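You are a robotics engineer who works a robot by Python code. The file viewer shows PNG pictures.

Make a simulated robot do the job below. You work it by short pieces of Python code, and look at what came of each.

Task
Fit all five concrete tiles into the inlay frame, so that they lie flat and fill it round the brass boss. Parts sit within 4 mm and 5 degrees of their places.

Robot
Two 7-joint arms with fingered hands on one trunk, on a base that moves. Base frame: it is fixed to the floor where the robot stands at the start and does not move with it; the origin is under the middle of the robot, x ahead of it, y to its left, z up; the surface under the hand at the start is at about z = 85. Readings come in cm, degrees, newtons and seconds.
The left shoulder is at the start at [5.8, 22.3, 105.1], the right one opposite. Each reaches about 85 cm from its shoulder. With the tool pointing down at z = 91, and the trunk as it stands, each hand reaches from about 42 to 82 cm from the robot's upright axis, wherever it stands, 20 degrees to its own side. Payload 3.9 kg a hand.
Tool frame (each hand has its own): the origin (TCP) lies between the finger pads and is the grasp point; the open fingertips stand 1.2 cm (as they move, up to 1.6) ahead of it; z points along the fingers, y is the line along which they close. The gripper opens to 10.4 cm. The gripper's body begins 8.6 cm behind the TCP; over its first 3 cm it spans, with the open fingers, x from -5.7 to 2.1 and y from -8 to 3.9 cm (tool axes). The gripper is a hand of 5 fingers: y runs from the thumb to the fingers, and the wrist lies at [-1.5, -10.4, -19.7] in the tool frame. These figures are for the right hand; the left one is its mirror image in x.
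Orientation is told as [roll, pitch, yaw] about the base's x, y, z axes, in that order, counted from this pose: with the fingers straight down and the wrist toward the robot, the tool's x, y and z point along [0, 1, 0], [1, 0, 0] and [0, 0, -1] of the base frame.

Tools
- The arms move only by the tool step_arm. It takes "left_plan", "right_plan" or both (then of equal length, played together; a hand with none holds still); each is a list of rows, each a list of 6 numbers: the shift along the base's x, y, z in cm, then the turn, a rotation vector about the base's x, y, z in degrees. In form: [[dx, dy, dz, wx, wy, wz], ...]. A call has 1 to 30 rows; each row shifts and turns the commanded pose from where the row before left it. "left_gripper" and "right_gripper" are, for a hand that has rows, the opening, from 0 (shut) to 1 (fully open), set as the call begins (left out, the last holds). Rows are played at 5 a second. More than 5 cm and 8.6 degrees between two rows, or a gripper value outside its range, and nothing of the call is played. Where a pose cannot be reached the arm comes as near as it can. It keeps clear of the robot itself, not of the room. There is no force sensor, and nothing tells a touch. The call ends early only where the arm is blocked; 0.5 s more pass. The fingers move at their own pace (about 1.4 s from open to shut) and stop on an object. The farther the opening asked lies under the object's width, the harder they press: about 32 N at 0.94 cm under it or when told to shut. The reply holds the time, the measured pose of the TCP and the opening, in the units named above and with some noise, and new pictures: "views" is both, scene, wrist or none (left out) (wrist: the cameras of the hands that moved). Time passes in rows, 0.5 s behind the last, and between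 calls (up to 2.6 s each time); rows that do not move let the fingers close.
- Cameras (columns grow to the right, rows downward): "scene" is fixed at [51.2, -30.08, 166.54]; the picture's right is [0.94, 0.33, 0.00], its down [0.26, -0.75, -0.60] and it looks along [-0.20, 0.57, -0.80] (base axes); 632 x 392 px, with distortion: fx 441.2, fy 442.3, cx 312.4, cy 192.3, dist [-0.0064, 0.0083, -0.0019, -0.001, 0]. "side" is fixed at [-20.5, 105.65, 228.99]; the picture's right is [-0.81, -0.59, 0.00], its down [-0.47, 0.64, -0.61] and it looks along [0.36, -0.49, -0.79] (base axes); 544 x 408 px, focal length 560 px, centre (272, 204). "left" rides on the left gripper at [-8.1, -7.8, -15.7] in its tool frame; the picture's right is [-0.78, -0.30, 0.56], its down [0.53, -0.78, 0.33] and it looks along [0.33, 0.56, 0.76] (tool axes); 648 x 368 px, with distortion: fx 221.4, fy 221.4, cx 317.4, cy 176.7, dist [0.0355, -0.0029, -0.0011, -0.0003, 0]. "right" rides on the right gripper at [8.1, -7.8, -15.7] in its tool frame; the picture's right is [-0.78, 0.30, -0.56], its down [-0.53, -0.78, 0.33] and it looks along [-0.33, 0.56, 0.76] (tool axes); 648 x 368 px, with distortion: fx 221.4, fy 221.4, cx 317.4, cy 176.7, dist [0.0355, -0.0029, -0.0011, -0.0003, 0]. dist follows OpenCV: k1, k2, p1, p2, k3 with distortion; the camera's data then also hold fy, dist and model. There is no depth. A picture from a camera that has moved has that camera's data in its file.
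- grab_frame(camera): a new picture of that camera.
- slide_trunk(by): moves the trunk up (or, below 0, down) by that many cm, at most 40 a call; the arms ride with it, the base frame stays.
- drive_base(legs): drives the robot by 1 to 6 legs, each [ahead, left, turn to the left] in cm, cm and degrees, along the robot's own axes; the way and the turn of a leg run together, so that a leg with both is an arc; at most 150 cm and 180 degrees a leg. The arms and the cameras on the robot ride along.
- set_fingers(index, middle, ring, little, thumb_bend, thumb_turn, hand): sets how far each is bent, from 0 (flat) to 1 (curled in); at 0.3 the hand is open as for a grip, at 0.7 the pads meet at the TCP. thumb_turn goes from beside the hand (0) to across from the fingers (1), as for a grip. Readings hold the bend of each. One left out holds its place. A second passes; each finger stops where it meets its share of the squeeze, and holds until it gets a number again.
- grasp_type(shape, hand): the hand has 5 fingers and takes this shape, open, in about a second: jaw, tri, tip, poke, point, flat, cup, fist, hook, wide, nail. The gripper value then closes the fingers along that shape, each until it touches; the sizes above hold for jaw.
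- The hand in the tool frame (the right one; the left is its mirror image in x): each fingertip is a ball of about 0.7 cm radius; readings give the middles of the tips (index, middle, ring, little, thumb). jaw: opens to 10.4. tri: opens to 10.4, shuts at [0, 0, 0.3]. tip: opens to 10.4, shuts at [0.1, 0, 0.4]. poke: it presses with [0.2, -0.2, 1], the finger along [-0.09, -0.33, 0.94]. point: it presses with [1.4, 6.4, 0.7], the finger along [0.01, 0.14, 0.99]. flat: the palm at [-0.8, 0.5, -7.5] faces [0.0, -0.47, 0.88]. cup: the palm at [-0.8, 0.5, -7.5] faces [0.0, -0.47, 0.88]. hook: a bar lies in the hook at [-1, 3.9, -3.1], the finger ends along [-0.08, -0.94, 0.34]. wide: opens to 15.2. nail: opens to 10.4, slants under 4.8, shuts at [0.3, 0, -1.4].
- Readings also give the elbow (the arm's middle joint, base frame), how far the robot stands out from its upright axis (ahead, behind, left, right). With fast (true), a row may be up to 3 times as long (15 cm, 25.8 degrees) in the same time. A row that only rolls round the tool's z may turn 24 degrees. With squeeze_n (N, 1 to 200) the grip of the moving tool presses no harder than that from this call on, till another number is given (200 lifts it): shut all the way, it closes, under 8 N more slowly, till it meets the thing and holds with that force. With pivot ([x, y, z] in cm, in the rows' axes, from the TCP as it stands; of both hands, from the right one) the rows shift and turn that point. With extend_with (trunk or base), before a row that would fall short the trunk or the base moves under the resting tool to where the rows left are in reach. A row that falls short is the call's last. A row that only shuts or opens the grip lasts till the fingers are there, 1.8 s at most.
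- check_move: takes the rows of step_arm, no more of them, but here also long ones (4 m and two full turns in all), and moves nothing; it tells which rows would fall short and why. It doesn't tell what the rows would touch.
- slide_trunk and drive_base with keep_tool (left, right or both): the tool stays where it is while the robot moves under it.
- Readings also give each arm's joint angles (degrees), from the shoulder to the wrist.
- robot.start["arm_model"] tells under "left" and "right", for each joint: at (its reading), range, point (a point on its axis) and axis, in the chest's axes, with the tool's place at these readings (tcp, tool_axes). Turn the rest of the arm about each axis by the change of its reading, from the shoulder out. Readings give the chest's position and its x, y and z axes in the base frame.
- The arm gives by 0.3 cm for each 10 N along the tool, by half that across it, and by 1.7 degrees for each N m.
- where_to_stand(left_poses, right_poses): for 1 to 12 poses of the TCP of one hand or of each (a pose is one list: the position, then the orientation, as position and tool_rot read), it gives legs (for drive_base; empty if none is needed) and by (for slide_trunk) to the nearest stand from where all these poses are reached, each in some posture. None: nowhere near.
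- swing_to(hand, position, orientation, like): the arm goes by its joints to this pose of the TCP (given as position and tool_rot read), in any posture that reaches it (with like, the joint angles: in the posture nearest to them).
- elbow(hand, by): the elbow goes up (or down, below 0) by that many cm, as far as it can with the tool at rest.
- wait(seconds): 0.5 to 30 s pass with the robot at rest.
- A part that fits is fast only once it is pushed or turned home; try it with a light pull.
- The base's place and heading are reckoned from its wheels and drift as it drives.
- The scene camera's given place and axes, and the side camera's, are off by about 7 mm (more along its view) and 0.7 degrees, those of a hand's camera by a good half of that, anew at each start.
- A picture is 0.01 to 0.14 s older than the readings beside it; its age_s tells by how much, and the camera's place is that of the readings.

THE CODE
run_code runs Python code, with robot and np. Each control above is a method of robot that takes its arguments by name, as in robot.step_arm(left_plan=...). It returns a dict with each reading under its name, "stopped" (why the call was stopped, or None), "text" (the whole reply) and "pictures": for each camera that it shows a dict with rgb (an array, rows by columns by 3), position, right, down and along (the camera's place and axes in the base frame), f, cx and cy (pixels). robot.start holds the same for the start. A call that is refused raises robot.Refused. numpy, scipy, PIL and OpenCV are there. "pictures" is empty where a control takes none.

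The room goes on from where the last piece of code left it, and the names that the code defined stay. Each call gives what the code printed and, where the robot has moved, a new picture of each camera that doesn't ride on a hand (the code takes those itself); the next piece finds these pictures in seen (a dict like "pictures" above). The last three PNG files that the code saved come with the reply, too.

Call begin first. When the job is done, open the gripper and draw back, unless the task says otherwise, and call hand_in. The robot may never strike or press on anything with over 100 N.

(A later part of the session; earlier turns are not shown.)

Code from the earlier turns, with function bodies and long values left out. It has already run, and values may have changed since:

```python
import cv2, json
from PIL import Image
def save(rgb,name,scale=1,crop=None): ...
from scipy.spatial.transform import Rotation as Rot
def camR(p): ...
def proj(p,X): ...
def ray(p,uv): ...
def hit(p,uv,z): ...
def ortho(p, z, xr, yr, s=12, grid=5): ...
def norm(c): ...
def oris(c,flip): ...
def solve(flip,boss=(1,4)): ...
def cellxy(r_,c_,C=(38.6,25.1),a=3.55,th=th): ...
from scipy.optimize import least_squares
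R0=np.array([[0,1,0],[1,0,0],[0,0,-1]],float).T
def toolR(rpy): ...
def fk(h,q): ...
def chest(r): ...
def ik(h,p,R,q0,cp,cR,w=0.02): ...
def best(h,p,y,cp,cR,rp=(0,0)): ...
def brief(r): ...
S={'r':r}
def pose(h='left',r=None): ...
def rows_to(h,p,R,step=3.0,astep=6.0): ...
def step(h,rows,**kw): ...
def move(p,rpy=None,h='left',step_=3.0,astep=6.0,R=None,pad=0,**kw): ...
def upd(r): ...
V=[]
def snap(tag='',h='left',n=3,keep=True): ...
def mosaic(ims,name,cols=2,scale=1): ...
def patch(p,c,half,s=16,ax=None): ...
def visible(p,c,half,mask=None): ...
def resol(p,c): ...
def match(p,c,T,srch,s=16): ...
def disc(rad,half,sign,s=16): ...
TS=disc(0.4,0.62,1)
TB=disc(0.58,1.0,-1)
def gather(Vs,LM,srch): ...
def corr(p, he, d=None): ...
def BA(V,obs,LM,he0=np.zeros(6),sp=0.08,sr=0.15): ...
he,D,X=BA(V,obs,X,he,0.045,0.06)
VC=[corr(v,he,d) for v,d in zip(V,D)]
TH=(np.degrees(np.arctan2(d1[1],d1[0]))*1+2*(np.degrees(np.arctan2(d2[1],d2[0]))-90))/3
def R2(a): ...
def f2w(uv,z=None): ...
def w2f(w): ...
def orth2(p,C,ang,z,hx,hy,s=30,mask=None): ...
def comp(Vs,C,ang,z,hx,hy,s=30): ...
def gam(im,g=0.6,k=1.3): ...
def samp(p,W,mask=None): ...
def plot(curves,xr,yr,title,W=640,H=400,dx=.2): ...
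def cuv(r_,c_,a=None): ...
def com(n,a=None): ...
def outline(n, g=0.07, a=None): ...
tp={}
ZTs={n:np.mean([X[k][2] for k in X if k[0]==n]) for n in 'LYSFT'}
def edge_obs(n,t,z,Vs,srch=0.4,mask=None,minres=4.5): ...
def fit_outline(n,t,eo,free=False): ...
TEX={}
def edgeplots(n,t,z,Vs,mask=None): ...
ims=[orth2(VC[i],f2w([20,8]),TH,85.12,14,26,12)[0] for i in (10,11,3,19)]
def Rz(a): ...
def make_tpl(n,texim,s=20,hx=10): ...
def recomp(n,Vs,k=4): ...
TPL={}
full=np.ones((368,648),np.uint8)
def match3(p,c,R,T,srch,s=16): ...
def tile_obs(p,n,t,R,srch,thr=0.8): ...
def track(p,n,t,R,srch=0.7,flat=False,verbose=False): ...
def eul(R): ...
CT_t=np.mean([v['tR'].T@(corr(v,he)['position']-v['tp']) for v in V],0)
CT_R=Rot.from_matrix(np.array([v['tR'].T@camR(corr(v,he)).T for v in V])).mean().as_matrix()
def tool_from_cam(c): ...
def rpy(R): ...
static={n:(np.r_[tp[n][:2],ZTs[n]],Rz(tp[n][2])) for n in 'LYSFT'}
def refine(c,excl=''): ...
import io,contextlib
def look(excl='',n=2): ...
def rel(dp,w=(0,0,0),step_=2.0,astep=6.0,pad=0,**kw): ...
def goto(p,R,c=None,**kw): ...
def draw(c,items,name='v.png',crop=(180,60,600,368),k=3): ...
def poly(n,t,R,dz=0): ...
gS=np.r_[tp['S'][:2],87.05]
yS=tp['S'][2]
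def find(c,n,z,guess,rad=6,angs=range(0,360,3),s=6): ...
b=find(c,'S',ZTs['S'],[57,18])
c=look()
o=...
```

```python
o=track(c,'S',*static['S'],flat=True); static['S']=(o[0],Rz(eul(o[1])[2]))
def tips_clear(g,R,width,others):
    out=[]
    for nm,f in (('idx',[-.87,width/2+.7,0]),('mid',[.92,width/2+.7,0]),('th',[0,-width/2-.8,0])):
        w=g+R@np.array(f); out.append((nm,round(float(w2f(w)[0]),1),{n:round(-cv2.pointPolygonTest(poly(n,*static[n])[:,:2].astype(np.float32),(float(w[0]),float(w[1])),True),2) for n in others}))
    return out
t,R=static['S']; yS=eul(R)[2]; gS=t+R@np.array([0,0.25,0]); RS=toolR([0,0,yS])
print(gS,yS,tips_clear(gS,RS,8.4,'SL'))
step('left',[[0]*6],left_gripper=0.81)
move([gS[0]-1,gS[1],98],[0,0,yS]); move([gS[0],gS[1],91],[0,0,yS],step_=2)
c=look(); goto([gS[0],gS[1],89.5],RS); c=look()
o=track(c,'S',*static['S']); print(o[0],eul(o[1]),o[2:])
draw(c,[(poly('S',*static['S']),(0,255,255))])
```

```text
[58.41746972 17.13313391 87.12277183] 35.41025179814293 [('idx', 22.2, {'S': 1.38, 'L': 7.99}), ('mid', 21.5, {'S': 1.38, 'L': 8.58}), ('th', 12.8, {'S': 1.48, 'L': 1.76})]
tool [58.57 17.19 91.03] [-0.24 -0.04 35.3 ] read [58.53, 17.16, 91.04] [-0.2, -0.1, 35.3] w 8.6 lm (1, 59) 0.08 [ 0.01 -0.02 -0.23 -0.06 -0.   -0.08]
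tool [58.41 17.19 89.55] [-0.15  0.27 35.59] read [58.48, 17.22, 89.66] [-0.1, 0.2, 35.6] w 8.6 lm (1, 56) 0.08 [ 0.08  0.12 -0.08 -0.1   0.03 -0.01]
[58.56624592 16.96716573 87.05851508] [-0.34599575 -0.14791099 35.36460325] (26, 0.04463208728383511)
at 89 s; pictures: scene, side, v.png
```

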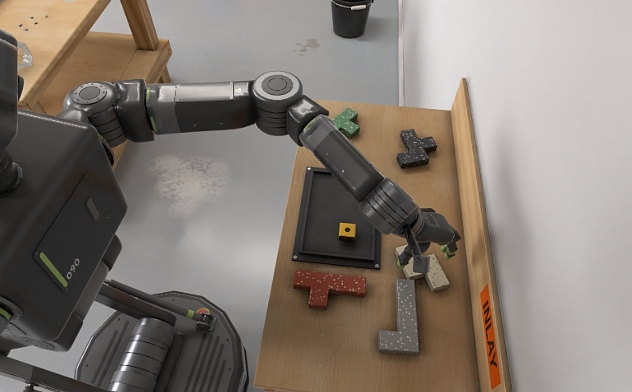

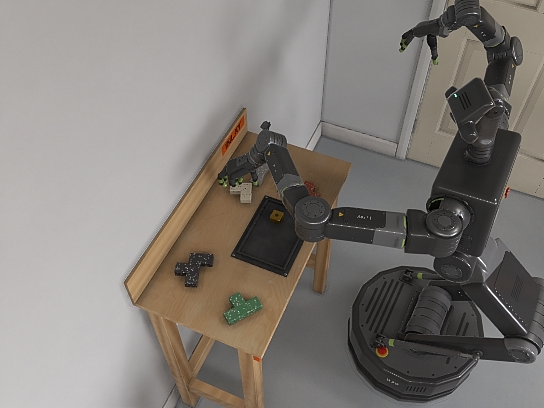

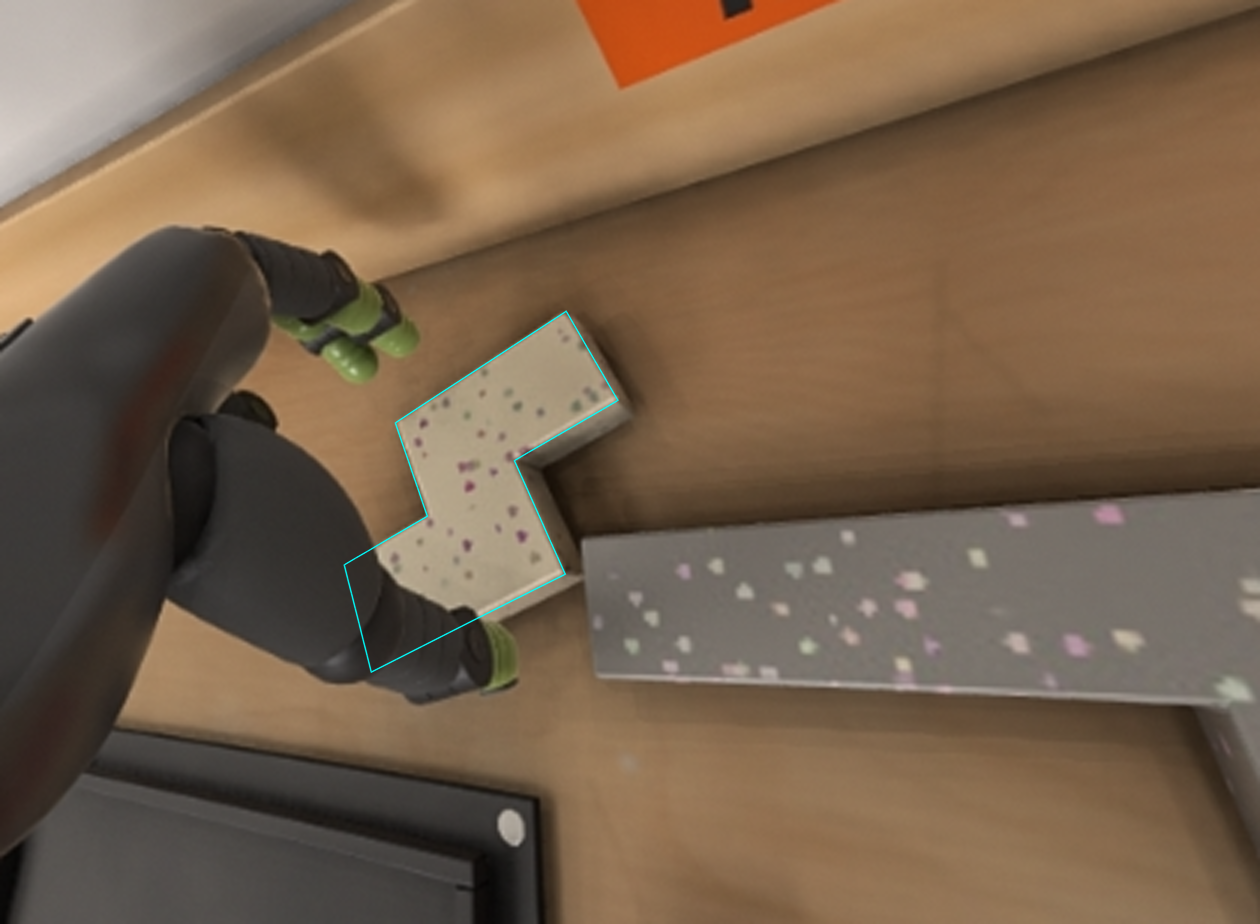

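```python
goto([gS[0],gS[1],87.05],RS,step_=1); c=look()
def inhand(c,o):
    p,R=c['T']; return R.T@(o[0]-p),R.T@o[1]
def report(n,c,guess,srch=0.7):
    o=track(c,n,*guess,srch=srch)
    if o is None: print('lost'); return None
    ih=inhand(c,o); S['ih']=ih; S['o']=o
    print(n,'at',np.round(o[0],2),np.round(eul(o[1]),2),o[2],round(o[3],2),'| in hand',np.round(ih[0],2),np.round(eul(R0@ih[1]),2))
    return o
def pred(c): p,R=c['T']; return p+R@S['ih'][0],R@S['ih'][1]
report('S',c,static['S'])
r=step('left',[[0]*6]*5,left_gripper=0.0,squeeze_n=18); print(r['left_width'],r['left_fingertips'])
old=static.pop('S'); c=look(); o=report('S',c,old); i1=draw(c,[(poly('S',*o[:2]),(0,255,255))],None,k=2)
rel([0,0.15,2],step_=0.7); c=look(); o=report('S',c,pred(c)); print(S['r']['left_fingertips'])
i2=draw(c,[(poly('S',*o[:2]),(0,255,255))],None,k=2); mosaic([i1,i2],'v.png')
```

```text
tool [58.34 17.21 86.9 ] [ 0.35 -0.32 35.58] read [58.3, 17.16, 86.94] [0.3, -0.3, 35.5] w 8.6 lm (1, 41) 0.11 [ 0.14 -0.06 -0.05 -0.04  0.03 -0.05]
S at [58.56 16.94 87.11] [-0.3   0.09 35.42] 19 0.09 | in hand [-0.34  0.02 -0.21] [-0.66  0.42 -0.17]
6.63 [[-0.69, 4.07, 0.36], [0.86, 4.09, 0.46], [2.54, -0.68, -6.28], [3.64, -0.82, -6.78], [-0.05, -4.14, 0.31]]
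tool [58.35 17.2  86.88] [ 0.35 -0.29 35.59] read [58.29, 17.18, 86.93] [0.3, -0.3, 35.5] w 6.63 lm (1, 26) 0.09 [ 0.13 -0.06 -0.06 -0.04  0.02 -0.08]
S at [58.51 16.93 87.1 ] [-0.16 -0.11 35.85] 22 0.08 | in hand [-0.32 -0.02 -0.22] [-0.51  0.18  0.25]
tool [58.33 17.29 89.  ] [ 0.39 -0.37 35.58] read [58.38, 17.27, 89.02] [0.4, -0.5, 35.5] w 6.63 lm (1, 29) 0.08 [-0.01  0.01 -0.03 -0.06 -0.01 -0.04]
S at [58.5  17.03 89.2 ] [-0.   -0.34 35.98] 22 0.09 | in hand [-0.31 -0.01 -0.2 ] [-0.39  0.03  0.39]
[[-0.69, 4.07, 0.36], [0.95, 3.93, 0.45], [2.6, -0.41, -6.49], [3.7, -0.5, -7.11], [-0.05, -4.14, 0.31]]
at 95 s; pictures: scene, side, v.png
```

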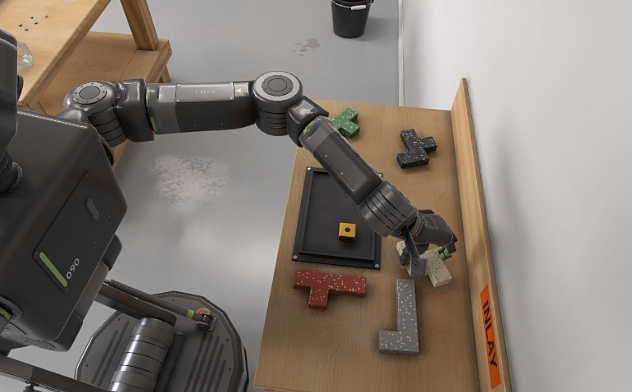

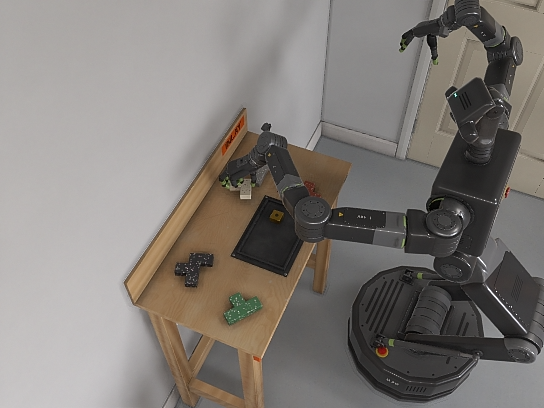

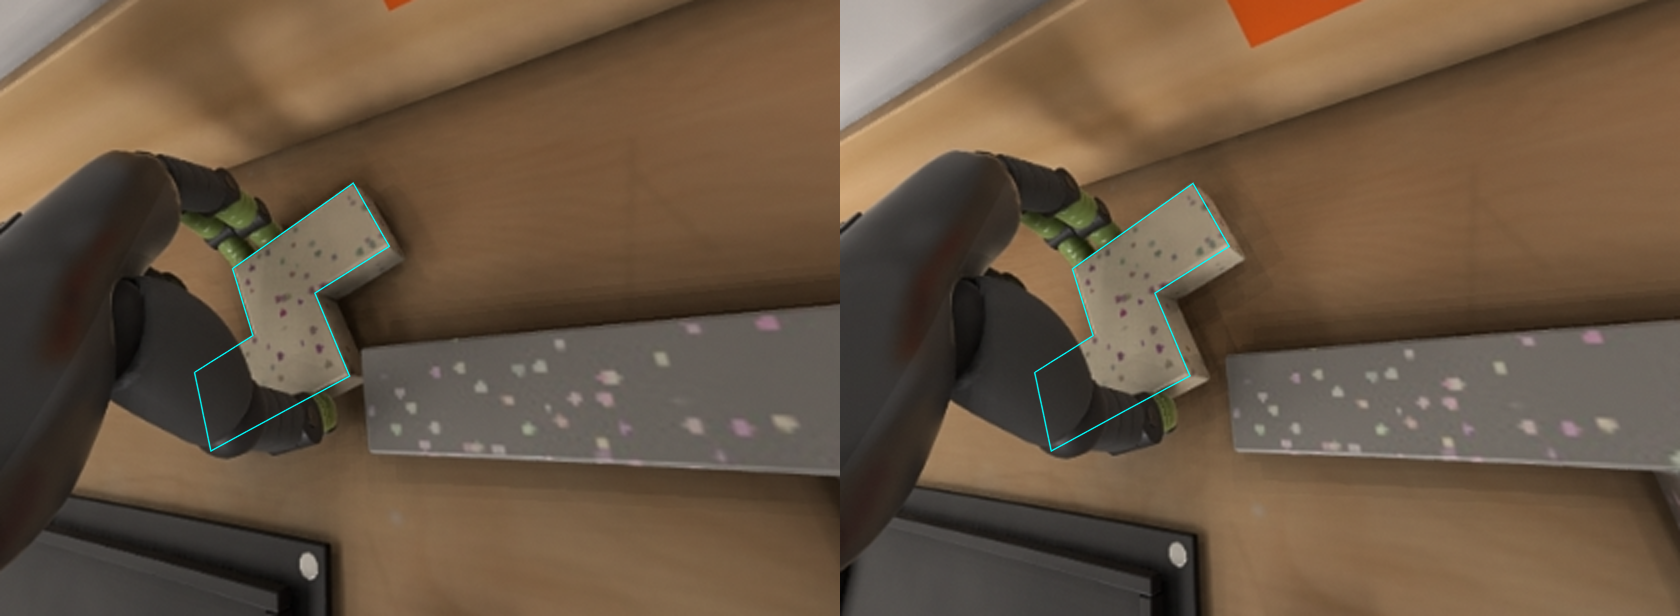

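```python
ZP=87.6
def tgt(n,dz,off=(0,0),da=0): return np.r_[f2w(com(n)+np.array(off)),ZP+dz],Rz(TH+da)
def tile_to(t,R,gain=1,**kw):
    o=S['o']; p,Rt=S['c']['T']; dR=R@o[1].T
    w=Rot.from_matrix(dR).as_rotvec()*gain; dR=Rot.from_rotvec(w).as_matrix()
    pn=o[0]+gain*(t-o[0])+dR@(p-o[0])
    return rel(pn-p,np.degrees(w),**kw)
def ferr(n,o):
    e=w2f(o[0])-com(n); a=eul(Rz(-TH)@o[1])
    P_=poly(n,*o[:2],-2.0); Q=w2f(P_)-(outline(n)+com(n))
    print('   frame err',np.round(e,2),'dz %.2f'%(o[0][2]-ZP),'ang',np.round(a,2),'bottom corner err u',np.round([Q[:,0].min(),Q[:,0].max()],2),'v',np.round([Q[:,1].min(),Q[:,1].max()],2),'z',np.round([P_[:,2].min()-ZP+2,P_[:,2].max()-ZP+2],2))
def see(n,srch=0.5):
    c=look(); o=report(n,c,pred(c),srch)
    if o is not None: ferr(n,o)
    return c,o
wall=f2w(np.array([[7.27,10.87],[7.27,-10.87],[-7.27,-10.87],[-7.27,10.87]]),86.45)
def show(n,c,o,name='v.png',**kw):
    return draw(c,[(poly(n,*o[:2]),(0,255,255)),(poly(n,*o[:2],-2),(255,255,0)),(wall,(255,0,255))]+[(poly(m,*static[m]),(0,255,0)) for m in static if abs(w2f(static[m][0])).max()<11 and abs(w2f(static[m][0])[0])<7],name,**kw)
rel([0,0,3]); S['c']=c=look(); o=report('S',c,pred(c))
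tile_to(*tgt('S',4.5),step_=2); c,o=see('S')
tile_to(*tgt('S',1.6),step_=1); c,o=see('S')
print(S['r']['left_joint angles'])
show('S',c,o)
```

```text
tool [58.34 17.27 92.04] [ 0.4  -0.26 35.57] read [58.34, 17.15, 92.02] [0.4, -0.3, 35.5] w 6.63 lm (1, 33) 0.08 [ 0.02  0.06 -0.02 -0.08  0.01 -0.05]
S at [58.51 17.   92.24] [-1.000e-02 -2.200e-01  3.597e+01] 21 0.08 | in hand [-0.32 -0.02 -0.2 ] [-0.41  0.04  0.4 ]
tool [34.17 29.51 91.86] [ 0.21  0.11 12.1 ] read [34.1, 29.51, 91.81] [0.1, 0.1, 12.1] w 6.64 lm (4, 20) 0.13 [ 0.01 -0.02 -0.12  0.05  0.04 -0.08]
S at [34.21 29.21 92.05] [ 0.09  0.27 12.01] 14 0.09 | in hand [-0.3  -0.02 -0.19] [-0.11  0.16 -0.08]
   frame err [-0.13  0.03] dz 4.45 ang [ 0.09  0.27 -0.23] bottom corner err u [-0.16 -0.12] v [0.02 0.05] z [4.43 4.48]
tool [34.37 29.63 88.99] [ 0.3  -0.3  12.13] read [34.4, 29.79, 89.01] [0.3, -0.3, 12.0] w 6.61 lm (3, 3) 0.03 [-0.01  0.01  0.09 -0.03 -0.03 -0.04]
S at [34.42 29.32 89.17] [ 0.18 -0.16 12.23] 14 0.08 | in hand [-0.31 -0.02 -0.19] [-0.12  0.15  0.11]
   frame err [0.1  0.09] dz 1.57 ang [ 0.18 -0.16 -0.01] bottom corner err u [0.1 0.1] v [0.1 0.1] z [1.55 1.59]
[89.2, 76.6, -87.4, 124.2, 55.3, -66.3, 59.0]
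at 103 s; pictures: scene, side, v.png
```

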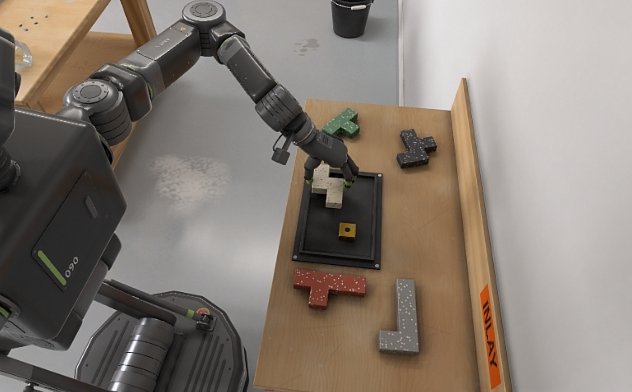

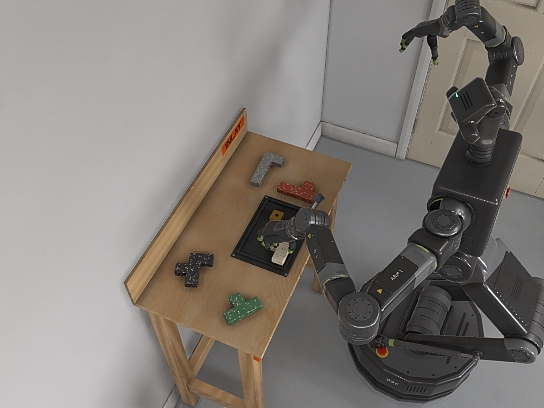

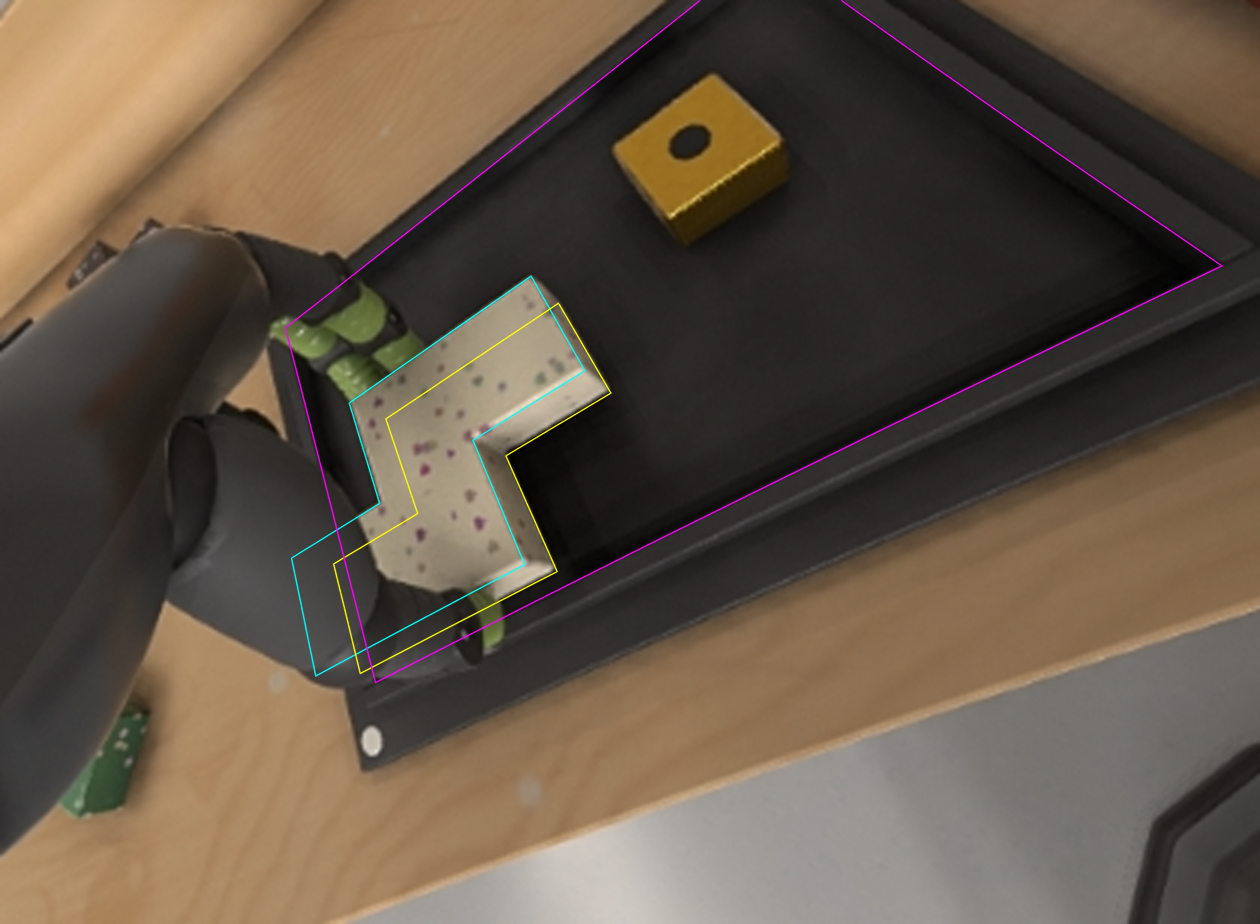

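```python
tile_to(*tgt('S',1.1,(0.15,-0.15)),step_=0.5); c,o=see('S')
rel([0,0,-0.7],step_=0.35); c,o=see('S')
tile_to(*tgt('S',0.35,(-0.03,0.03)),step_=0.5); c,o=see('S')
show('S',c,o)
```

```text
tool [34.48 29.42 88.53] [-3.600e-01  1.000e-02  1.206e+01] read [34.52, 29.49, 88.59] [-0.3, 0.0, 12.0] w 6.61 lm (2, 2) 0.04 [-0.06 -0.03 -0.06  0.02 -0.03  0.03]
S at [34.53 29.12 88.72] [-0.46  0.13 12.16] 14 0.08 | in hand [-0.31 -0.02 -0.18] [-0.1   0.12  0.1 ]
   frame err [ 0.16 -0.13] dz 1.12 ang [-0.46  0.13 -0.09] bottom corner err u [0.15 0.16] v [-0.15 -0.14] z [1.07 1.16]
tool [34.49 29.41 87.86] [-0.31  0.12 12.15] read [34.52, 29.55, 87.8] [-0.3, 0.0, 12.0] w 6.61 lm (2, 2) 0.05 [-0.16 -0.01 -0.1  -0.02 -0.06 -0.  ]
S at [34.54 29.09 88.05] [-0.41  0.34 12.29] 14 0.07 | in hand [-0.32 -0.02 -0.2 ] [-0.1   0.22  0.14]
   frame err [ 0.17 -0.16] dz 0.45 ang [-0.41  0.34  0.04] bottom corner err u [0.15 0.16] v [-0.17 -0.17] z [0.42 0.49]
tool [34.29 29.45 87.72] [ 0.31 -0.41 12.12] read [34.4, 29.47, 87.68] [0.3, -0.3, 12.2] w 6.61 lm (2, 2) 0.06 [-0.1  -0.06 -0.17  0.01 -0.05 -0.03]
S at [34.33 29.14 87.91] [ 0.28 -0.21 12.29] 13 0.06 | in hand [-0.32 -0.02 -0.2 ] [-0.04  0.2   0.17]
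   frame err [-0.03 -0.07] dz 0.31 ang [ 0.28 -0.21  0.05] bottom corner err u [-0.03 -0.02] v [-0.06 -0.05] z [0.29 0.34]
at 106 s; pictures: scene, side, v.png
```

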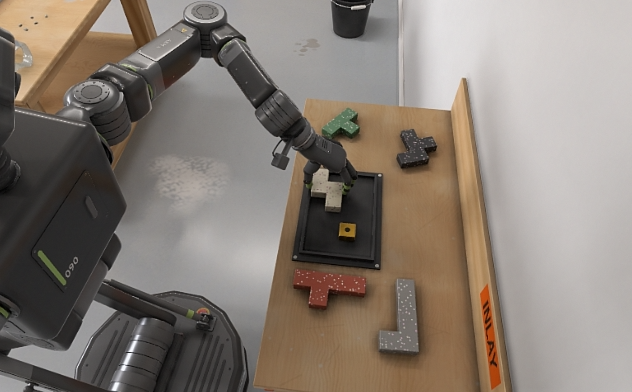

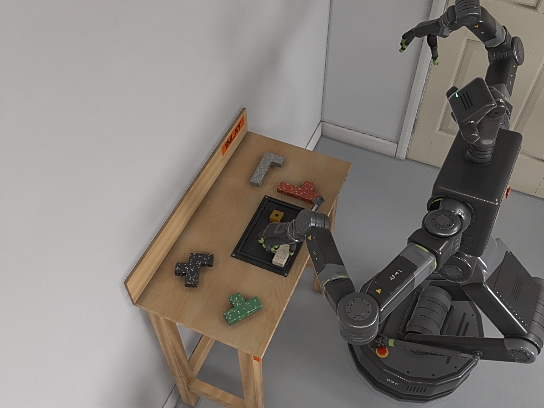

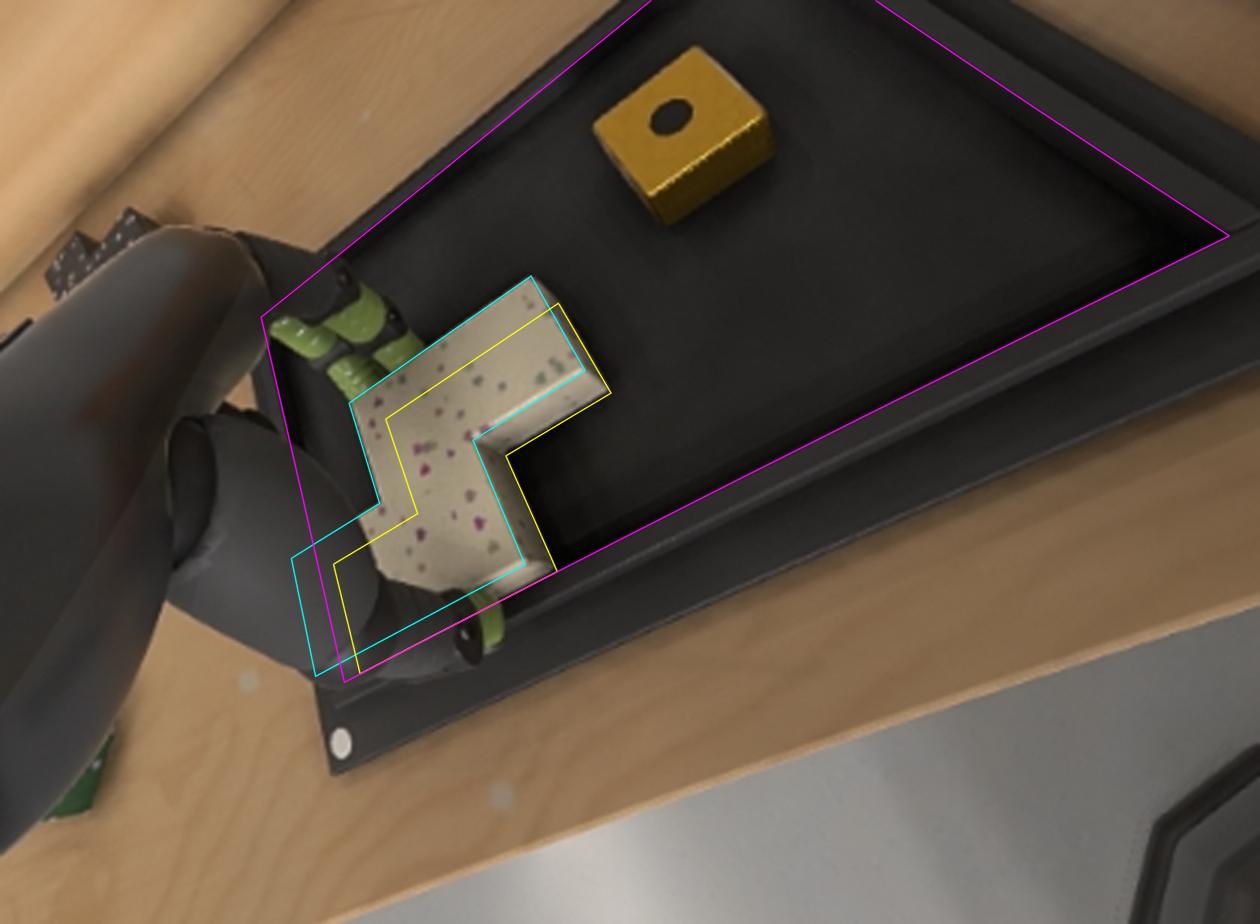

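```python
def fmove(du,dv,dz,da=0,**kw):
    d=R2(TH)@np.array([du,dv]); return rel([d[0],d[1],dz],[0,0,da],**kw)
fmove(-0.02,0.12,-0.13); c,o=see('S')
r=step('left',[[0]*6]*2,left_gripper=0.78); print(r['left_width'])
c=look(); o=report('S',c,o[:2]); ferr('S',o)
rel([0,0,4],step_=1); c=look(); o=report('S',c,o[:2]); ferr('S',o)
move([36,36,96],[0,0,0]); c=look(); o=report('S',c,o[:2]); ferr('S',o)
show('S',c,o,crop=(228,60,648,368))
```

```text
tool [34.25 29.56 87.59] [ 0.22 -0.32 12.11] read [34.24, 29.58, 87.54] [0.3, -0.3, 12.2] w 6.61 lm (2, 2) 0.03 [-0.04 -0.01 -0.04 -0.   -0.03 -0.01]
S at [34.3  29.25 87.77] [ 0.18 -0.14 12.27] 13 0.07 | in hand [-0.31 -0.02 -0.19] [-0.03  0.18  0.16]
   frame err [-0.03  0.05] dz 0.17 ang [ 0.18 -0.14  0.03] bottom corner err u [-0.03 -0.03] v [0.05 0.06] z [0.16 0.19]
8.19
tool [34.25 29.54 87.63] [ 0.21 -0.34 12.11] read [34.24, 29.56, 87.57] [0.3, -0.3, 12.2] w 8.19 lm (2, 2) 0.02 [-0.04 -0.01 -0.04 -0.01 -0.02 -0.01]
S at [34.23 29.23 87.62] [-0.51 -0.09 12.03] 16 0.06 | in hand [-0.3  -0.09  0.01] [-0.72  0.24 -0.07]
   frame err [-0.11  0.04] dz 0.02 ang [-0.51 -0.09 -0.21] bottom corner err u [-0.13 -0.09] v [0.01 0.04] z [-0.03  0.07]
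tool [34.12 29.59 91.64] [ 0.31 -0.46 12.12] read [34.06, 29.64, 91.58] [0.2, -0.4, 12.1] w 8.19 lm (4, 18) 0.15 [-0.12  0.01  0.01 -0.03 -0.05 -0.12]
S at [34.25 29.25 87.58] [-0.29 -0.32 12.1 ] 27 0.06 | in hand [-0.38  0.02  4.06] [-0.6   0.15 -0.02]
   frame err [-0.08  0.06] dz -0.02 ang [-0.29 -0.32 -0.14] bottom corner err u [-0.08 -0.06] v [0.04 0.06] z [-0.07  0.02]
tool [36.11 35.95 95.99] [ 0.3  -0.18 -0.13] read [36.02, 35.98, 96.06] [0.4, -0.2, -0.1] w 8.19 lm (4, 49) 0.06 [ 0.02 -0.11  0.06 -0.01 -0.01 -0.01]
S at [34.24 29.24 87.61] [ 0.33 -0.05 12.29] 33 0.05 | in hand [-6.75 -1.87  8.34] [ 0.08  0.19 12.42]
   frame err [-0.09  0.06] dz 0.01 ang [ 0.33 -0.05  0.05] bottom corner err u [-0.09 -0.08] v [0.07 0.07] z [-0.02  0.04]
at 113 s; pictures: scene, side, v.png
```

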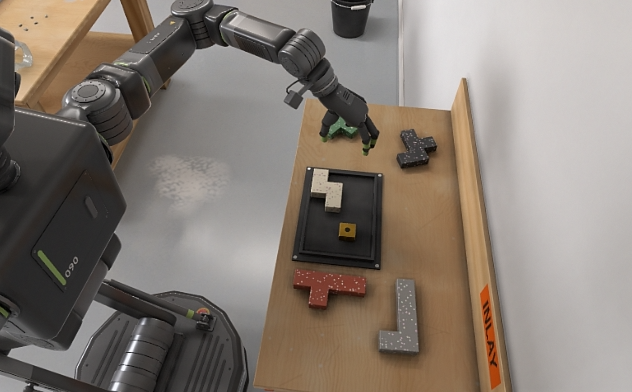

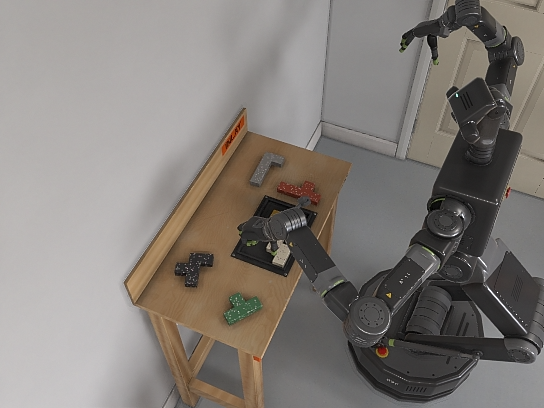

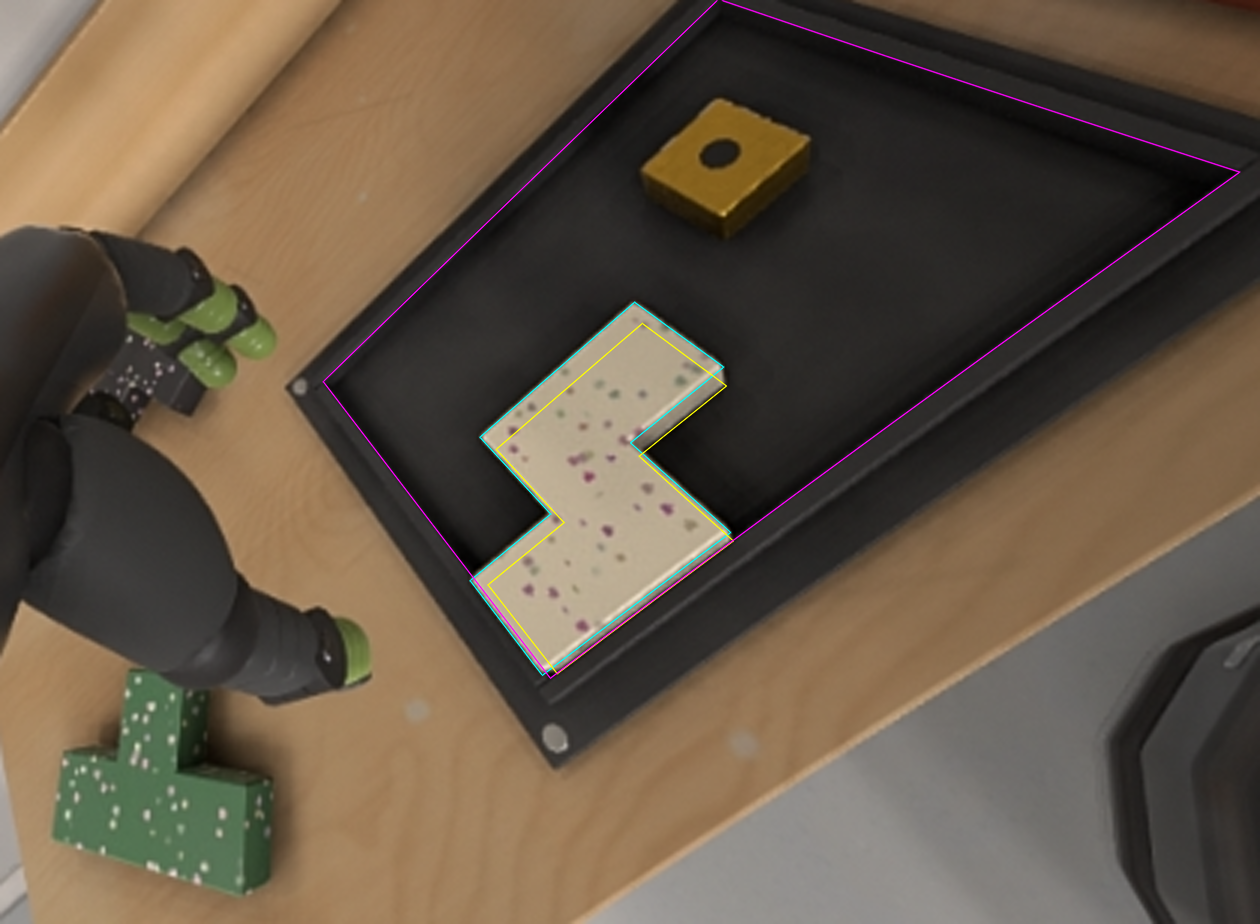

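```python
def settle(n,c,guess):
    o=track(c,n,np.r_[guess[0][:2],ZP],Rz(eul(guess[1])[2]),flat=True); static[n]=(o[0],o[1]); ferr(n,o); return o
settle('S',c,o)
VT=[]
for p,y in [([36,52,93],0),([36,55,92],-24),([33,52,92],-55),([31,54,92],-24)]:
    move(p,[0,0,y]); c=look(); VT.append(c); o=track(c,'T',*static['T'],flat=True); print(np.round(o[0]-static['T'][0],2),np.round(eul(o[1])[2]-tp['T'][2],2),o[2:])
pl=edgeplots('T',tp['T'],ZTs['T'],VT+[VC[13]])
mosaic(pl,'pr.png',4)
ims=[]
for c in VT:
    im=orth2(c,tp['T'][:2],tp['T'][2],ZTs['T'],6.5,6.5,40)[0]; pts=(6.5-outline('T'))[:,::-1]*40
    for a in pts: cv2.drawMarker(im,tuple(int(round(x)) for x in a),(255,0,255),cv2.MARKER_CROSS,30,1)
    ims.append(im)
mosaic(ims,'m.png')
```

```text
frame err [-0.09  0.06] dz 0.00 ang [0.   0.   0.01] bottom corner err u [-0.09 -0.09] v [0.06 0.06] z [0. 0.]
tool [36.05 52.06 92.99] [-0.25  0.24 -0.13] read [36.05, 52.16, 92.99] [-0.4, 0.2, 0.0] w 8.19 lm (1, 82) 0.08 [-0.06  0.01 -0.08  0.01 -0.01  0.02]
[ 0. -0.  0.] -0.01 (29, 0.04553311819539219)
tool [36.17 54.83 91.96] [ -0.13  -0.13 -24.2 ] read [36.1, 54.85, 91.95] [-0.2, -0.2, -24.4] w 8.19 lm (2, 82) 0.08 [-0.02  0.06  0.01 -0.03  0.01  0.02]
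[ 0. -0.  0.] -0.01 (35, 0.06193925234302003)
tool [33.07 52.06 91.97] [ 2.300e-01 -2.000e-02 -5.451e+01] read [33.05, 51.9, 92.06] [0.3, 0.0, -54.7] w 8.19 lm (3, 68) 0.06 [0.03 0.08 0.02 0.03 0.03 0.08]
[-0. -0.  0.] 0.0 (33, 0.038786328230310745)
tool [30.97 54.08 91.95] [ -0.12   0.2  -23.84] read [30.96, 54.06, 92.09] [0.0, 0.1, -23.7] w 8.19 lm (2, 89) 0.08 [-0.07 -0.02 -0.11  0.01 -0.01  0.01]
[-0. -0.  0.] -0.0 (35, 0.02821053193399673)
at 122 s; pictures: scene, side, pr.png, m.png
```

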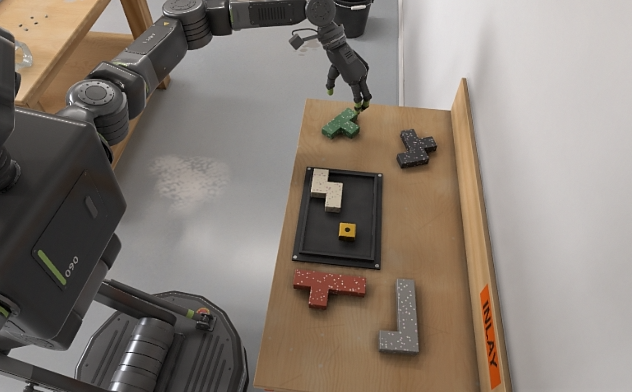

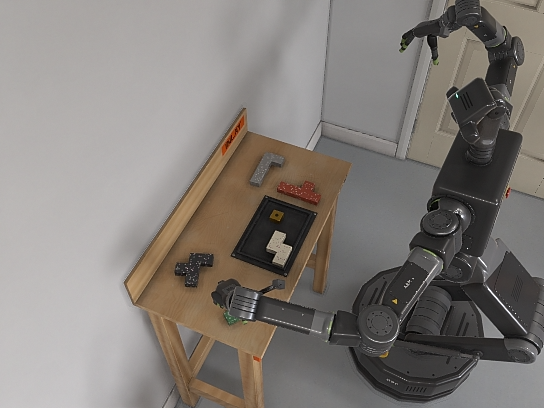

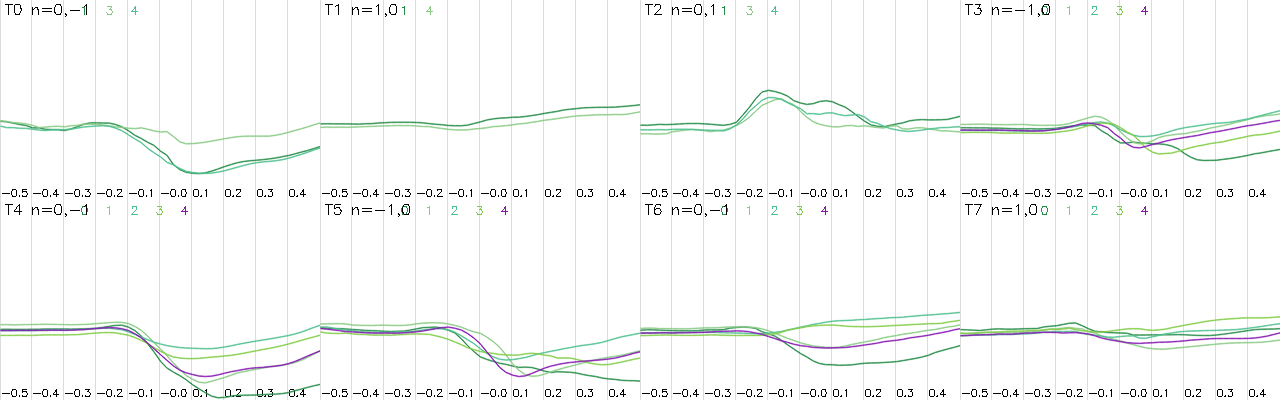

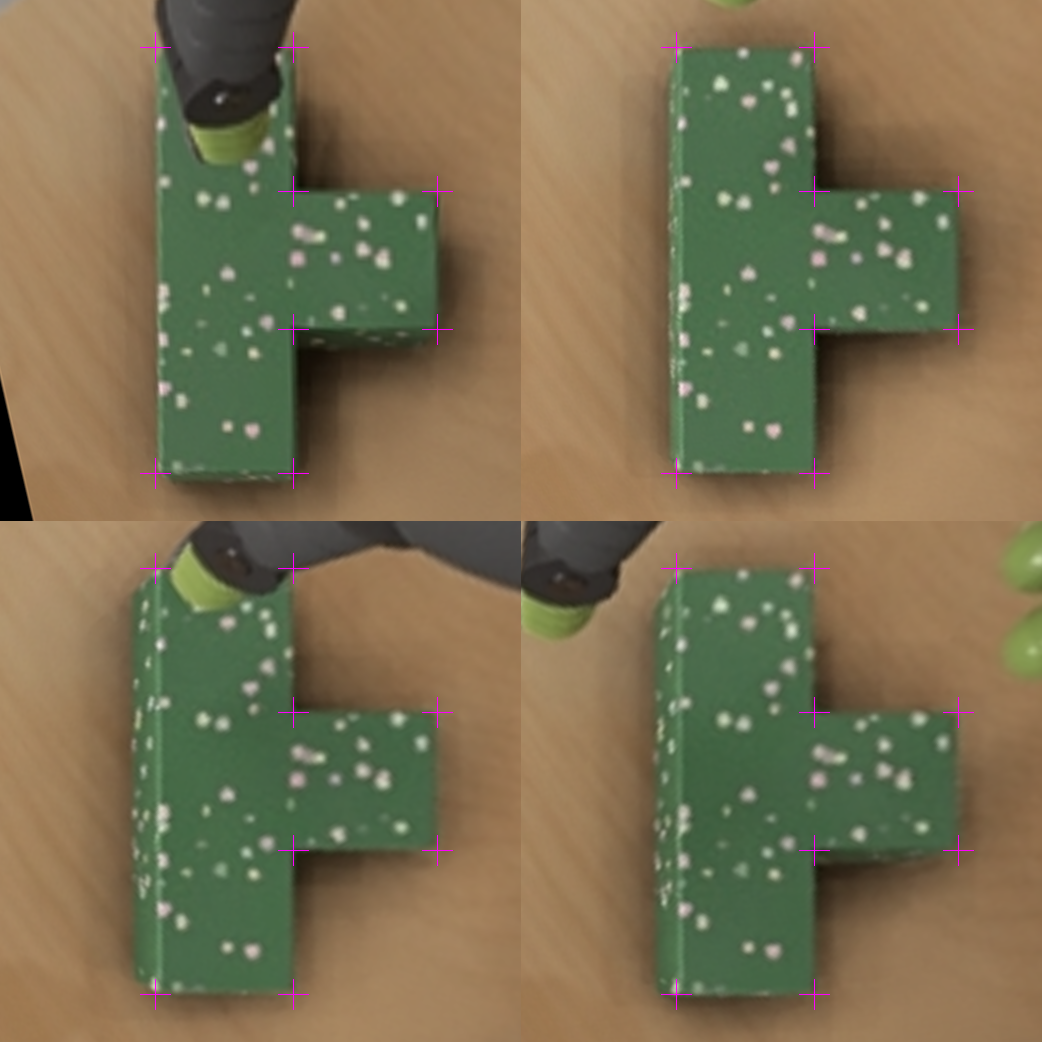

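```python
TEX['T']=comp([VT[1]],tp['T'][:2],tp['T'][2],ZTs['T'],10,10,20); TPL['T']=make_tpl('T',TEX['T'])
def servo_tool(p,R,tol=0.07,n=3):
    for i in range(n):
        p0,Ra=S['c']['T']; dp=np.array(p)-p0; w=np.degrees(Rot.from_matrix(R@Ra.T).as_rotvec())
        if np.abs(dp).max()<tol and np.abs(w).max()<0.6: break
        rel(dp,w*(1 if np.abs(w).max()>1 else 0.4),step_=1); look()
def hover(n,off,dyaw,grip,rp=(0,0)):
    t,R=static[n]; g=t+R@np.array([*off,0]); Rg=toolR([*rp,eul(R)[2]+dyaw])
    step('left',[[0]*6],left_gripper=grip)
    move([g[0],g[1],91],R=Rg,step_=2); c=look(); goto([g[0],g[1],89.4],Rg); c=look()
    o=track(c,n,t,R)
    ok=o is not None and o[2]>=8 and np.linalg.norm(o[0]-t)<0.2
    print('hover ok',ok,None if o is None else (np.round(o[0]-t,2),o[2:]),S['r']['left_joint angles'])
    return ok,g,Rg
def grab(n,g,Rg,dz=0.0,sq=18):
    goto([g[0],g[1],g[2]+dz+0.15],Rg,step_=1); look(); servo_tool([g[0],g[1],g[2]+dz],Rg)
    o=report(n,S['c'],static[n])
    if o is None or np.linalg.norm(o[0]-static[n][0])>0.25: print('moved!'); return
    r=step('left',[[0]*6]*5,left_gripper=0.0,squeeze_n=sq); print(r['left_width'],r['left_fingertips'])
    old=static.pop(n); c=look(); o=report(n,c,old); i1=draw(c,[(poly(n,*o[:2]),(0,255,255))],None,k=2,crop=(200,60,600,368))
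    rel([0,0,1.5],step_=0.5); c=look(); o=report(n,c,pred(c)); print(S['r']['left_fingertips'])
    i2=draw(c,[(poly(n,*o[:2]),(0,255,255))],None,k=2,crop=(200,60,600,368)); mosaic([i1,i2],'v.png')
ok,g,Rg=hover('T',(0.05,-0.9),-90,0.81)
if ok: grab('T',g,Rg,0.0)
```

```text
tool [32.38 51.02 91.18] [  0.26  -0.07 -23.86] read [32.35, 50.98, 91.27] [0.3, 0.0, -23.9] w 8.49 lm (2, 75) 0.06 [-0.07  0.01 -0.03  0.   -0.03  0.04]
tool [32.38 50.95 89.39] [ -0.1    0.26 -24.38] read [32.35, 50.94, 89.38] [-0.1, 0.2, -24.4] w 8.49 lm (2, 72) 0.07 [-0.04 -0.   -0.   -0.03  0.02  0.  ]
hover ok True (array([ 0.01, -0.  , -0.02]), (28, 0.03330705269055135)) [75.8, 84.0, -70.7, 77.6, 113.5, -61.7, -45.7]
tool [32.45 51.03 87.22] [  0.14  -0.11 -23.84] read [32.5, 51.08, 87.19] [0.2, -0.1, -23.8] w 8.49 lm (2, 58) 0.06 [-0.06 -0.02  0.11 -0.06  0.   -0.02]
tool [32.47 50.97 87.13] [  0.13  -0.11 -23.84] read [32.52, 51.04, 87.14] [0.2, -0.1, -23.8] w 8.49 lm (2, 60) 0.05 [-0.17 -0.01 -0.07 -0.02 -0.07 -0.02]
T at [31.56 51.34 87.08] [-0.1   0.17 65.97] 27 0.03 | in hand [-0.03 -0.99  0.06] [ 0.    0.3  89.82]
6.59 [[-0.8, 3.99, 0.42], [0.94, 3.96, 0.41], [2.57, -0.63, -6.4], [3.57, -0.69, -6.91], [0.0, -4.06, 0.31]]
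tool [32.47 50.98 87.1 ] [  0.13  -0.1  -23.82] read [32.48, 51.08, 87.07] [0.2, -0.1, -23.8] w 6.59 lm (2, 33) 0.1 [-0.15 -0.02 -0.06 -0.01 -0.1  -0.06]
T at [31.57 51.34 87.02] [-2.300e-01 -3.000e-02  6.598e+01] 26 0.04 | in hand [-0.03 -0.97  0.07] [-0.13  0.1  89.8 ]
tool [32.32 51.15 88.59] [ -0.12  -0.3  -23.87] read [32.24, 51.21, 88.66] [0.0, -0.3, -23.8] w 6.52 lm (2, 37) 0.07 [-0.02 -0.13  0.06  0.02 -0.02 -0.04]
T at [31.42 51.5  88.49] [-0.62  0.19 66.05] 26 0.04 | in hand [-0.04 -0.97  0.1 ] [-3.200e-01  7.000e-02  8.992e+01]
[[-0.8, 3.99, 0.42], [0.94, 3.96, 0.41], [2.5, -0.47, -6.54], [3.68, -0.6, -6.99], [0.0, -4.06, 0.31]]
at 132 s; pictures: scene, side, v.png
```

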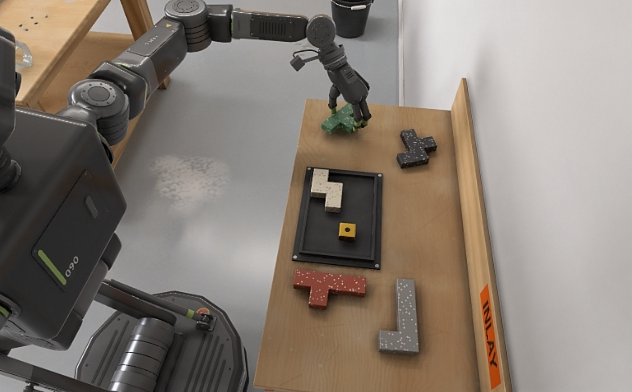

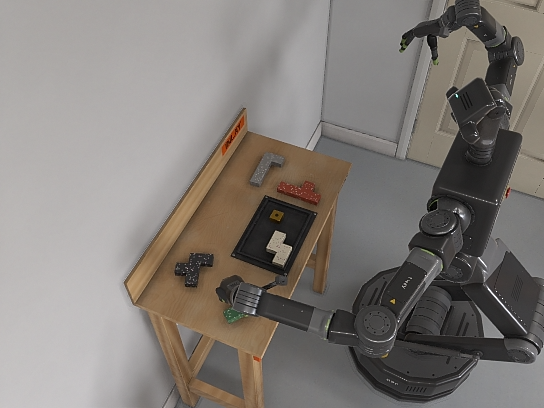

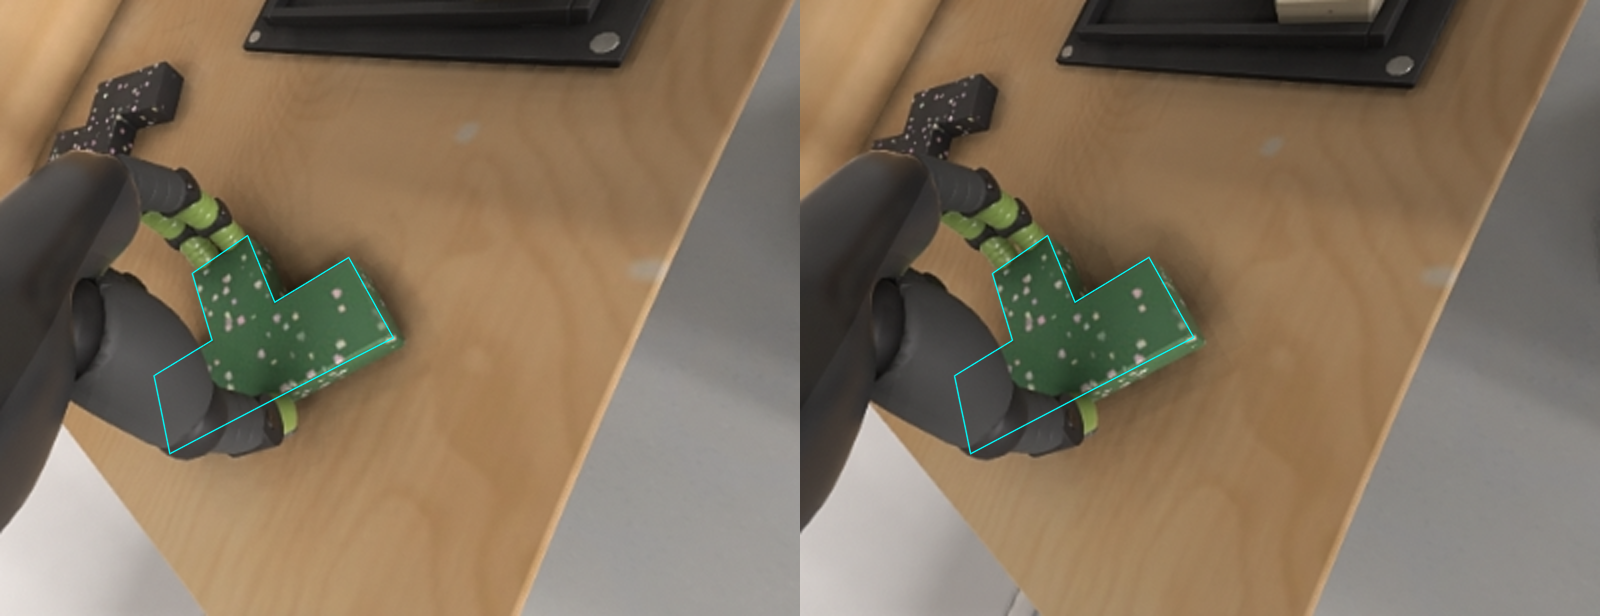

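```python
for i in range(2):
    robot.wait(seconds=3); c=look(); o=report('T',c,pred(c))
```

```text
tool [32.34 51.13 88.63] [ -0.13  -0.3  -23.87] read [32.24, 51.21, 88.66] [0.0, -0.3, -23.8] w 6.52 lm (2, 38) 0.08 [-0.02 -0.12  0.07  0.02 -0.01 -0.05]
T at [31.45 51.48 88.52] [-0.62  0.2  66.05] 26 0.04 | in hand [-0.04 -0.96  0.1 ] [-3.200e-01  7.000e-02  8.992e+01]
tool [32.34 51.13 88.63] [ -0.13  -0.3  -23.87] read [32.24, 51.21, 88.66] [0.0, -0.3, -23.8] w 6.52 lm (2, 39) 0.09 [-0.02 -0.12  0.07  0.02 -0.02 -0.05]
T at [31.47 51.54 88.52] [-0.56  0.07 65.15] 26 0.04 | in hand [ 0.02 -0.97  0.1 ] [-2.600e-01 -6.000e-02  8.903e+01]
at 139 s; pictures: scene, side
```

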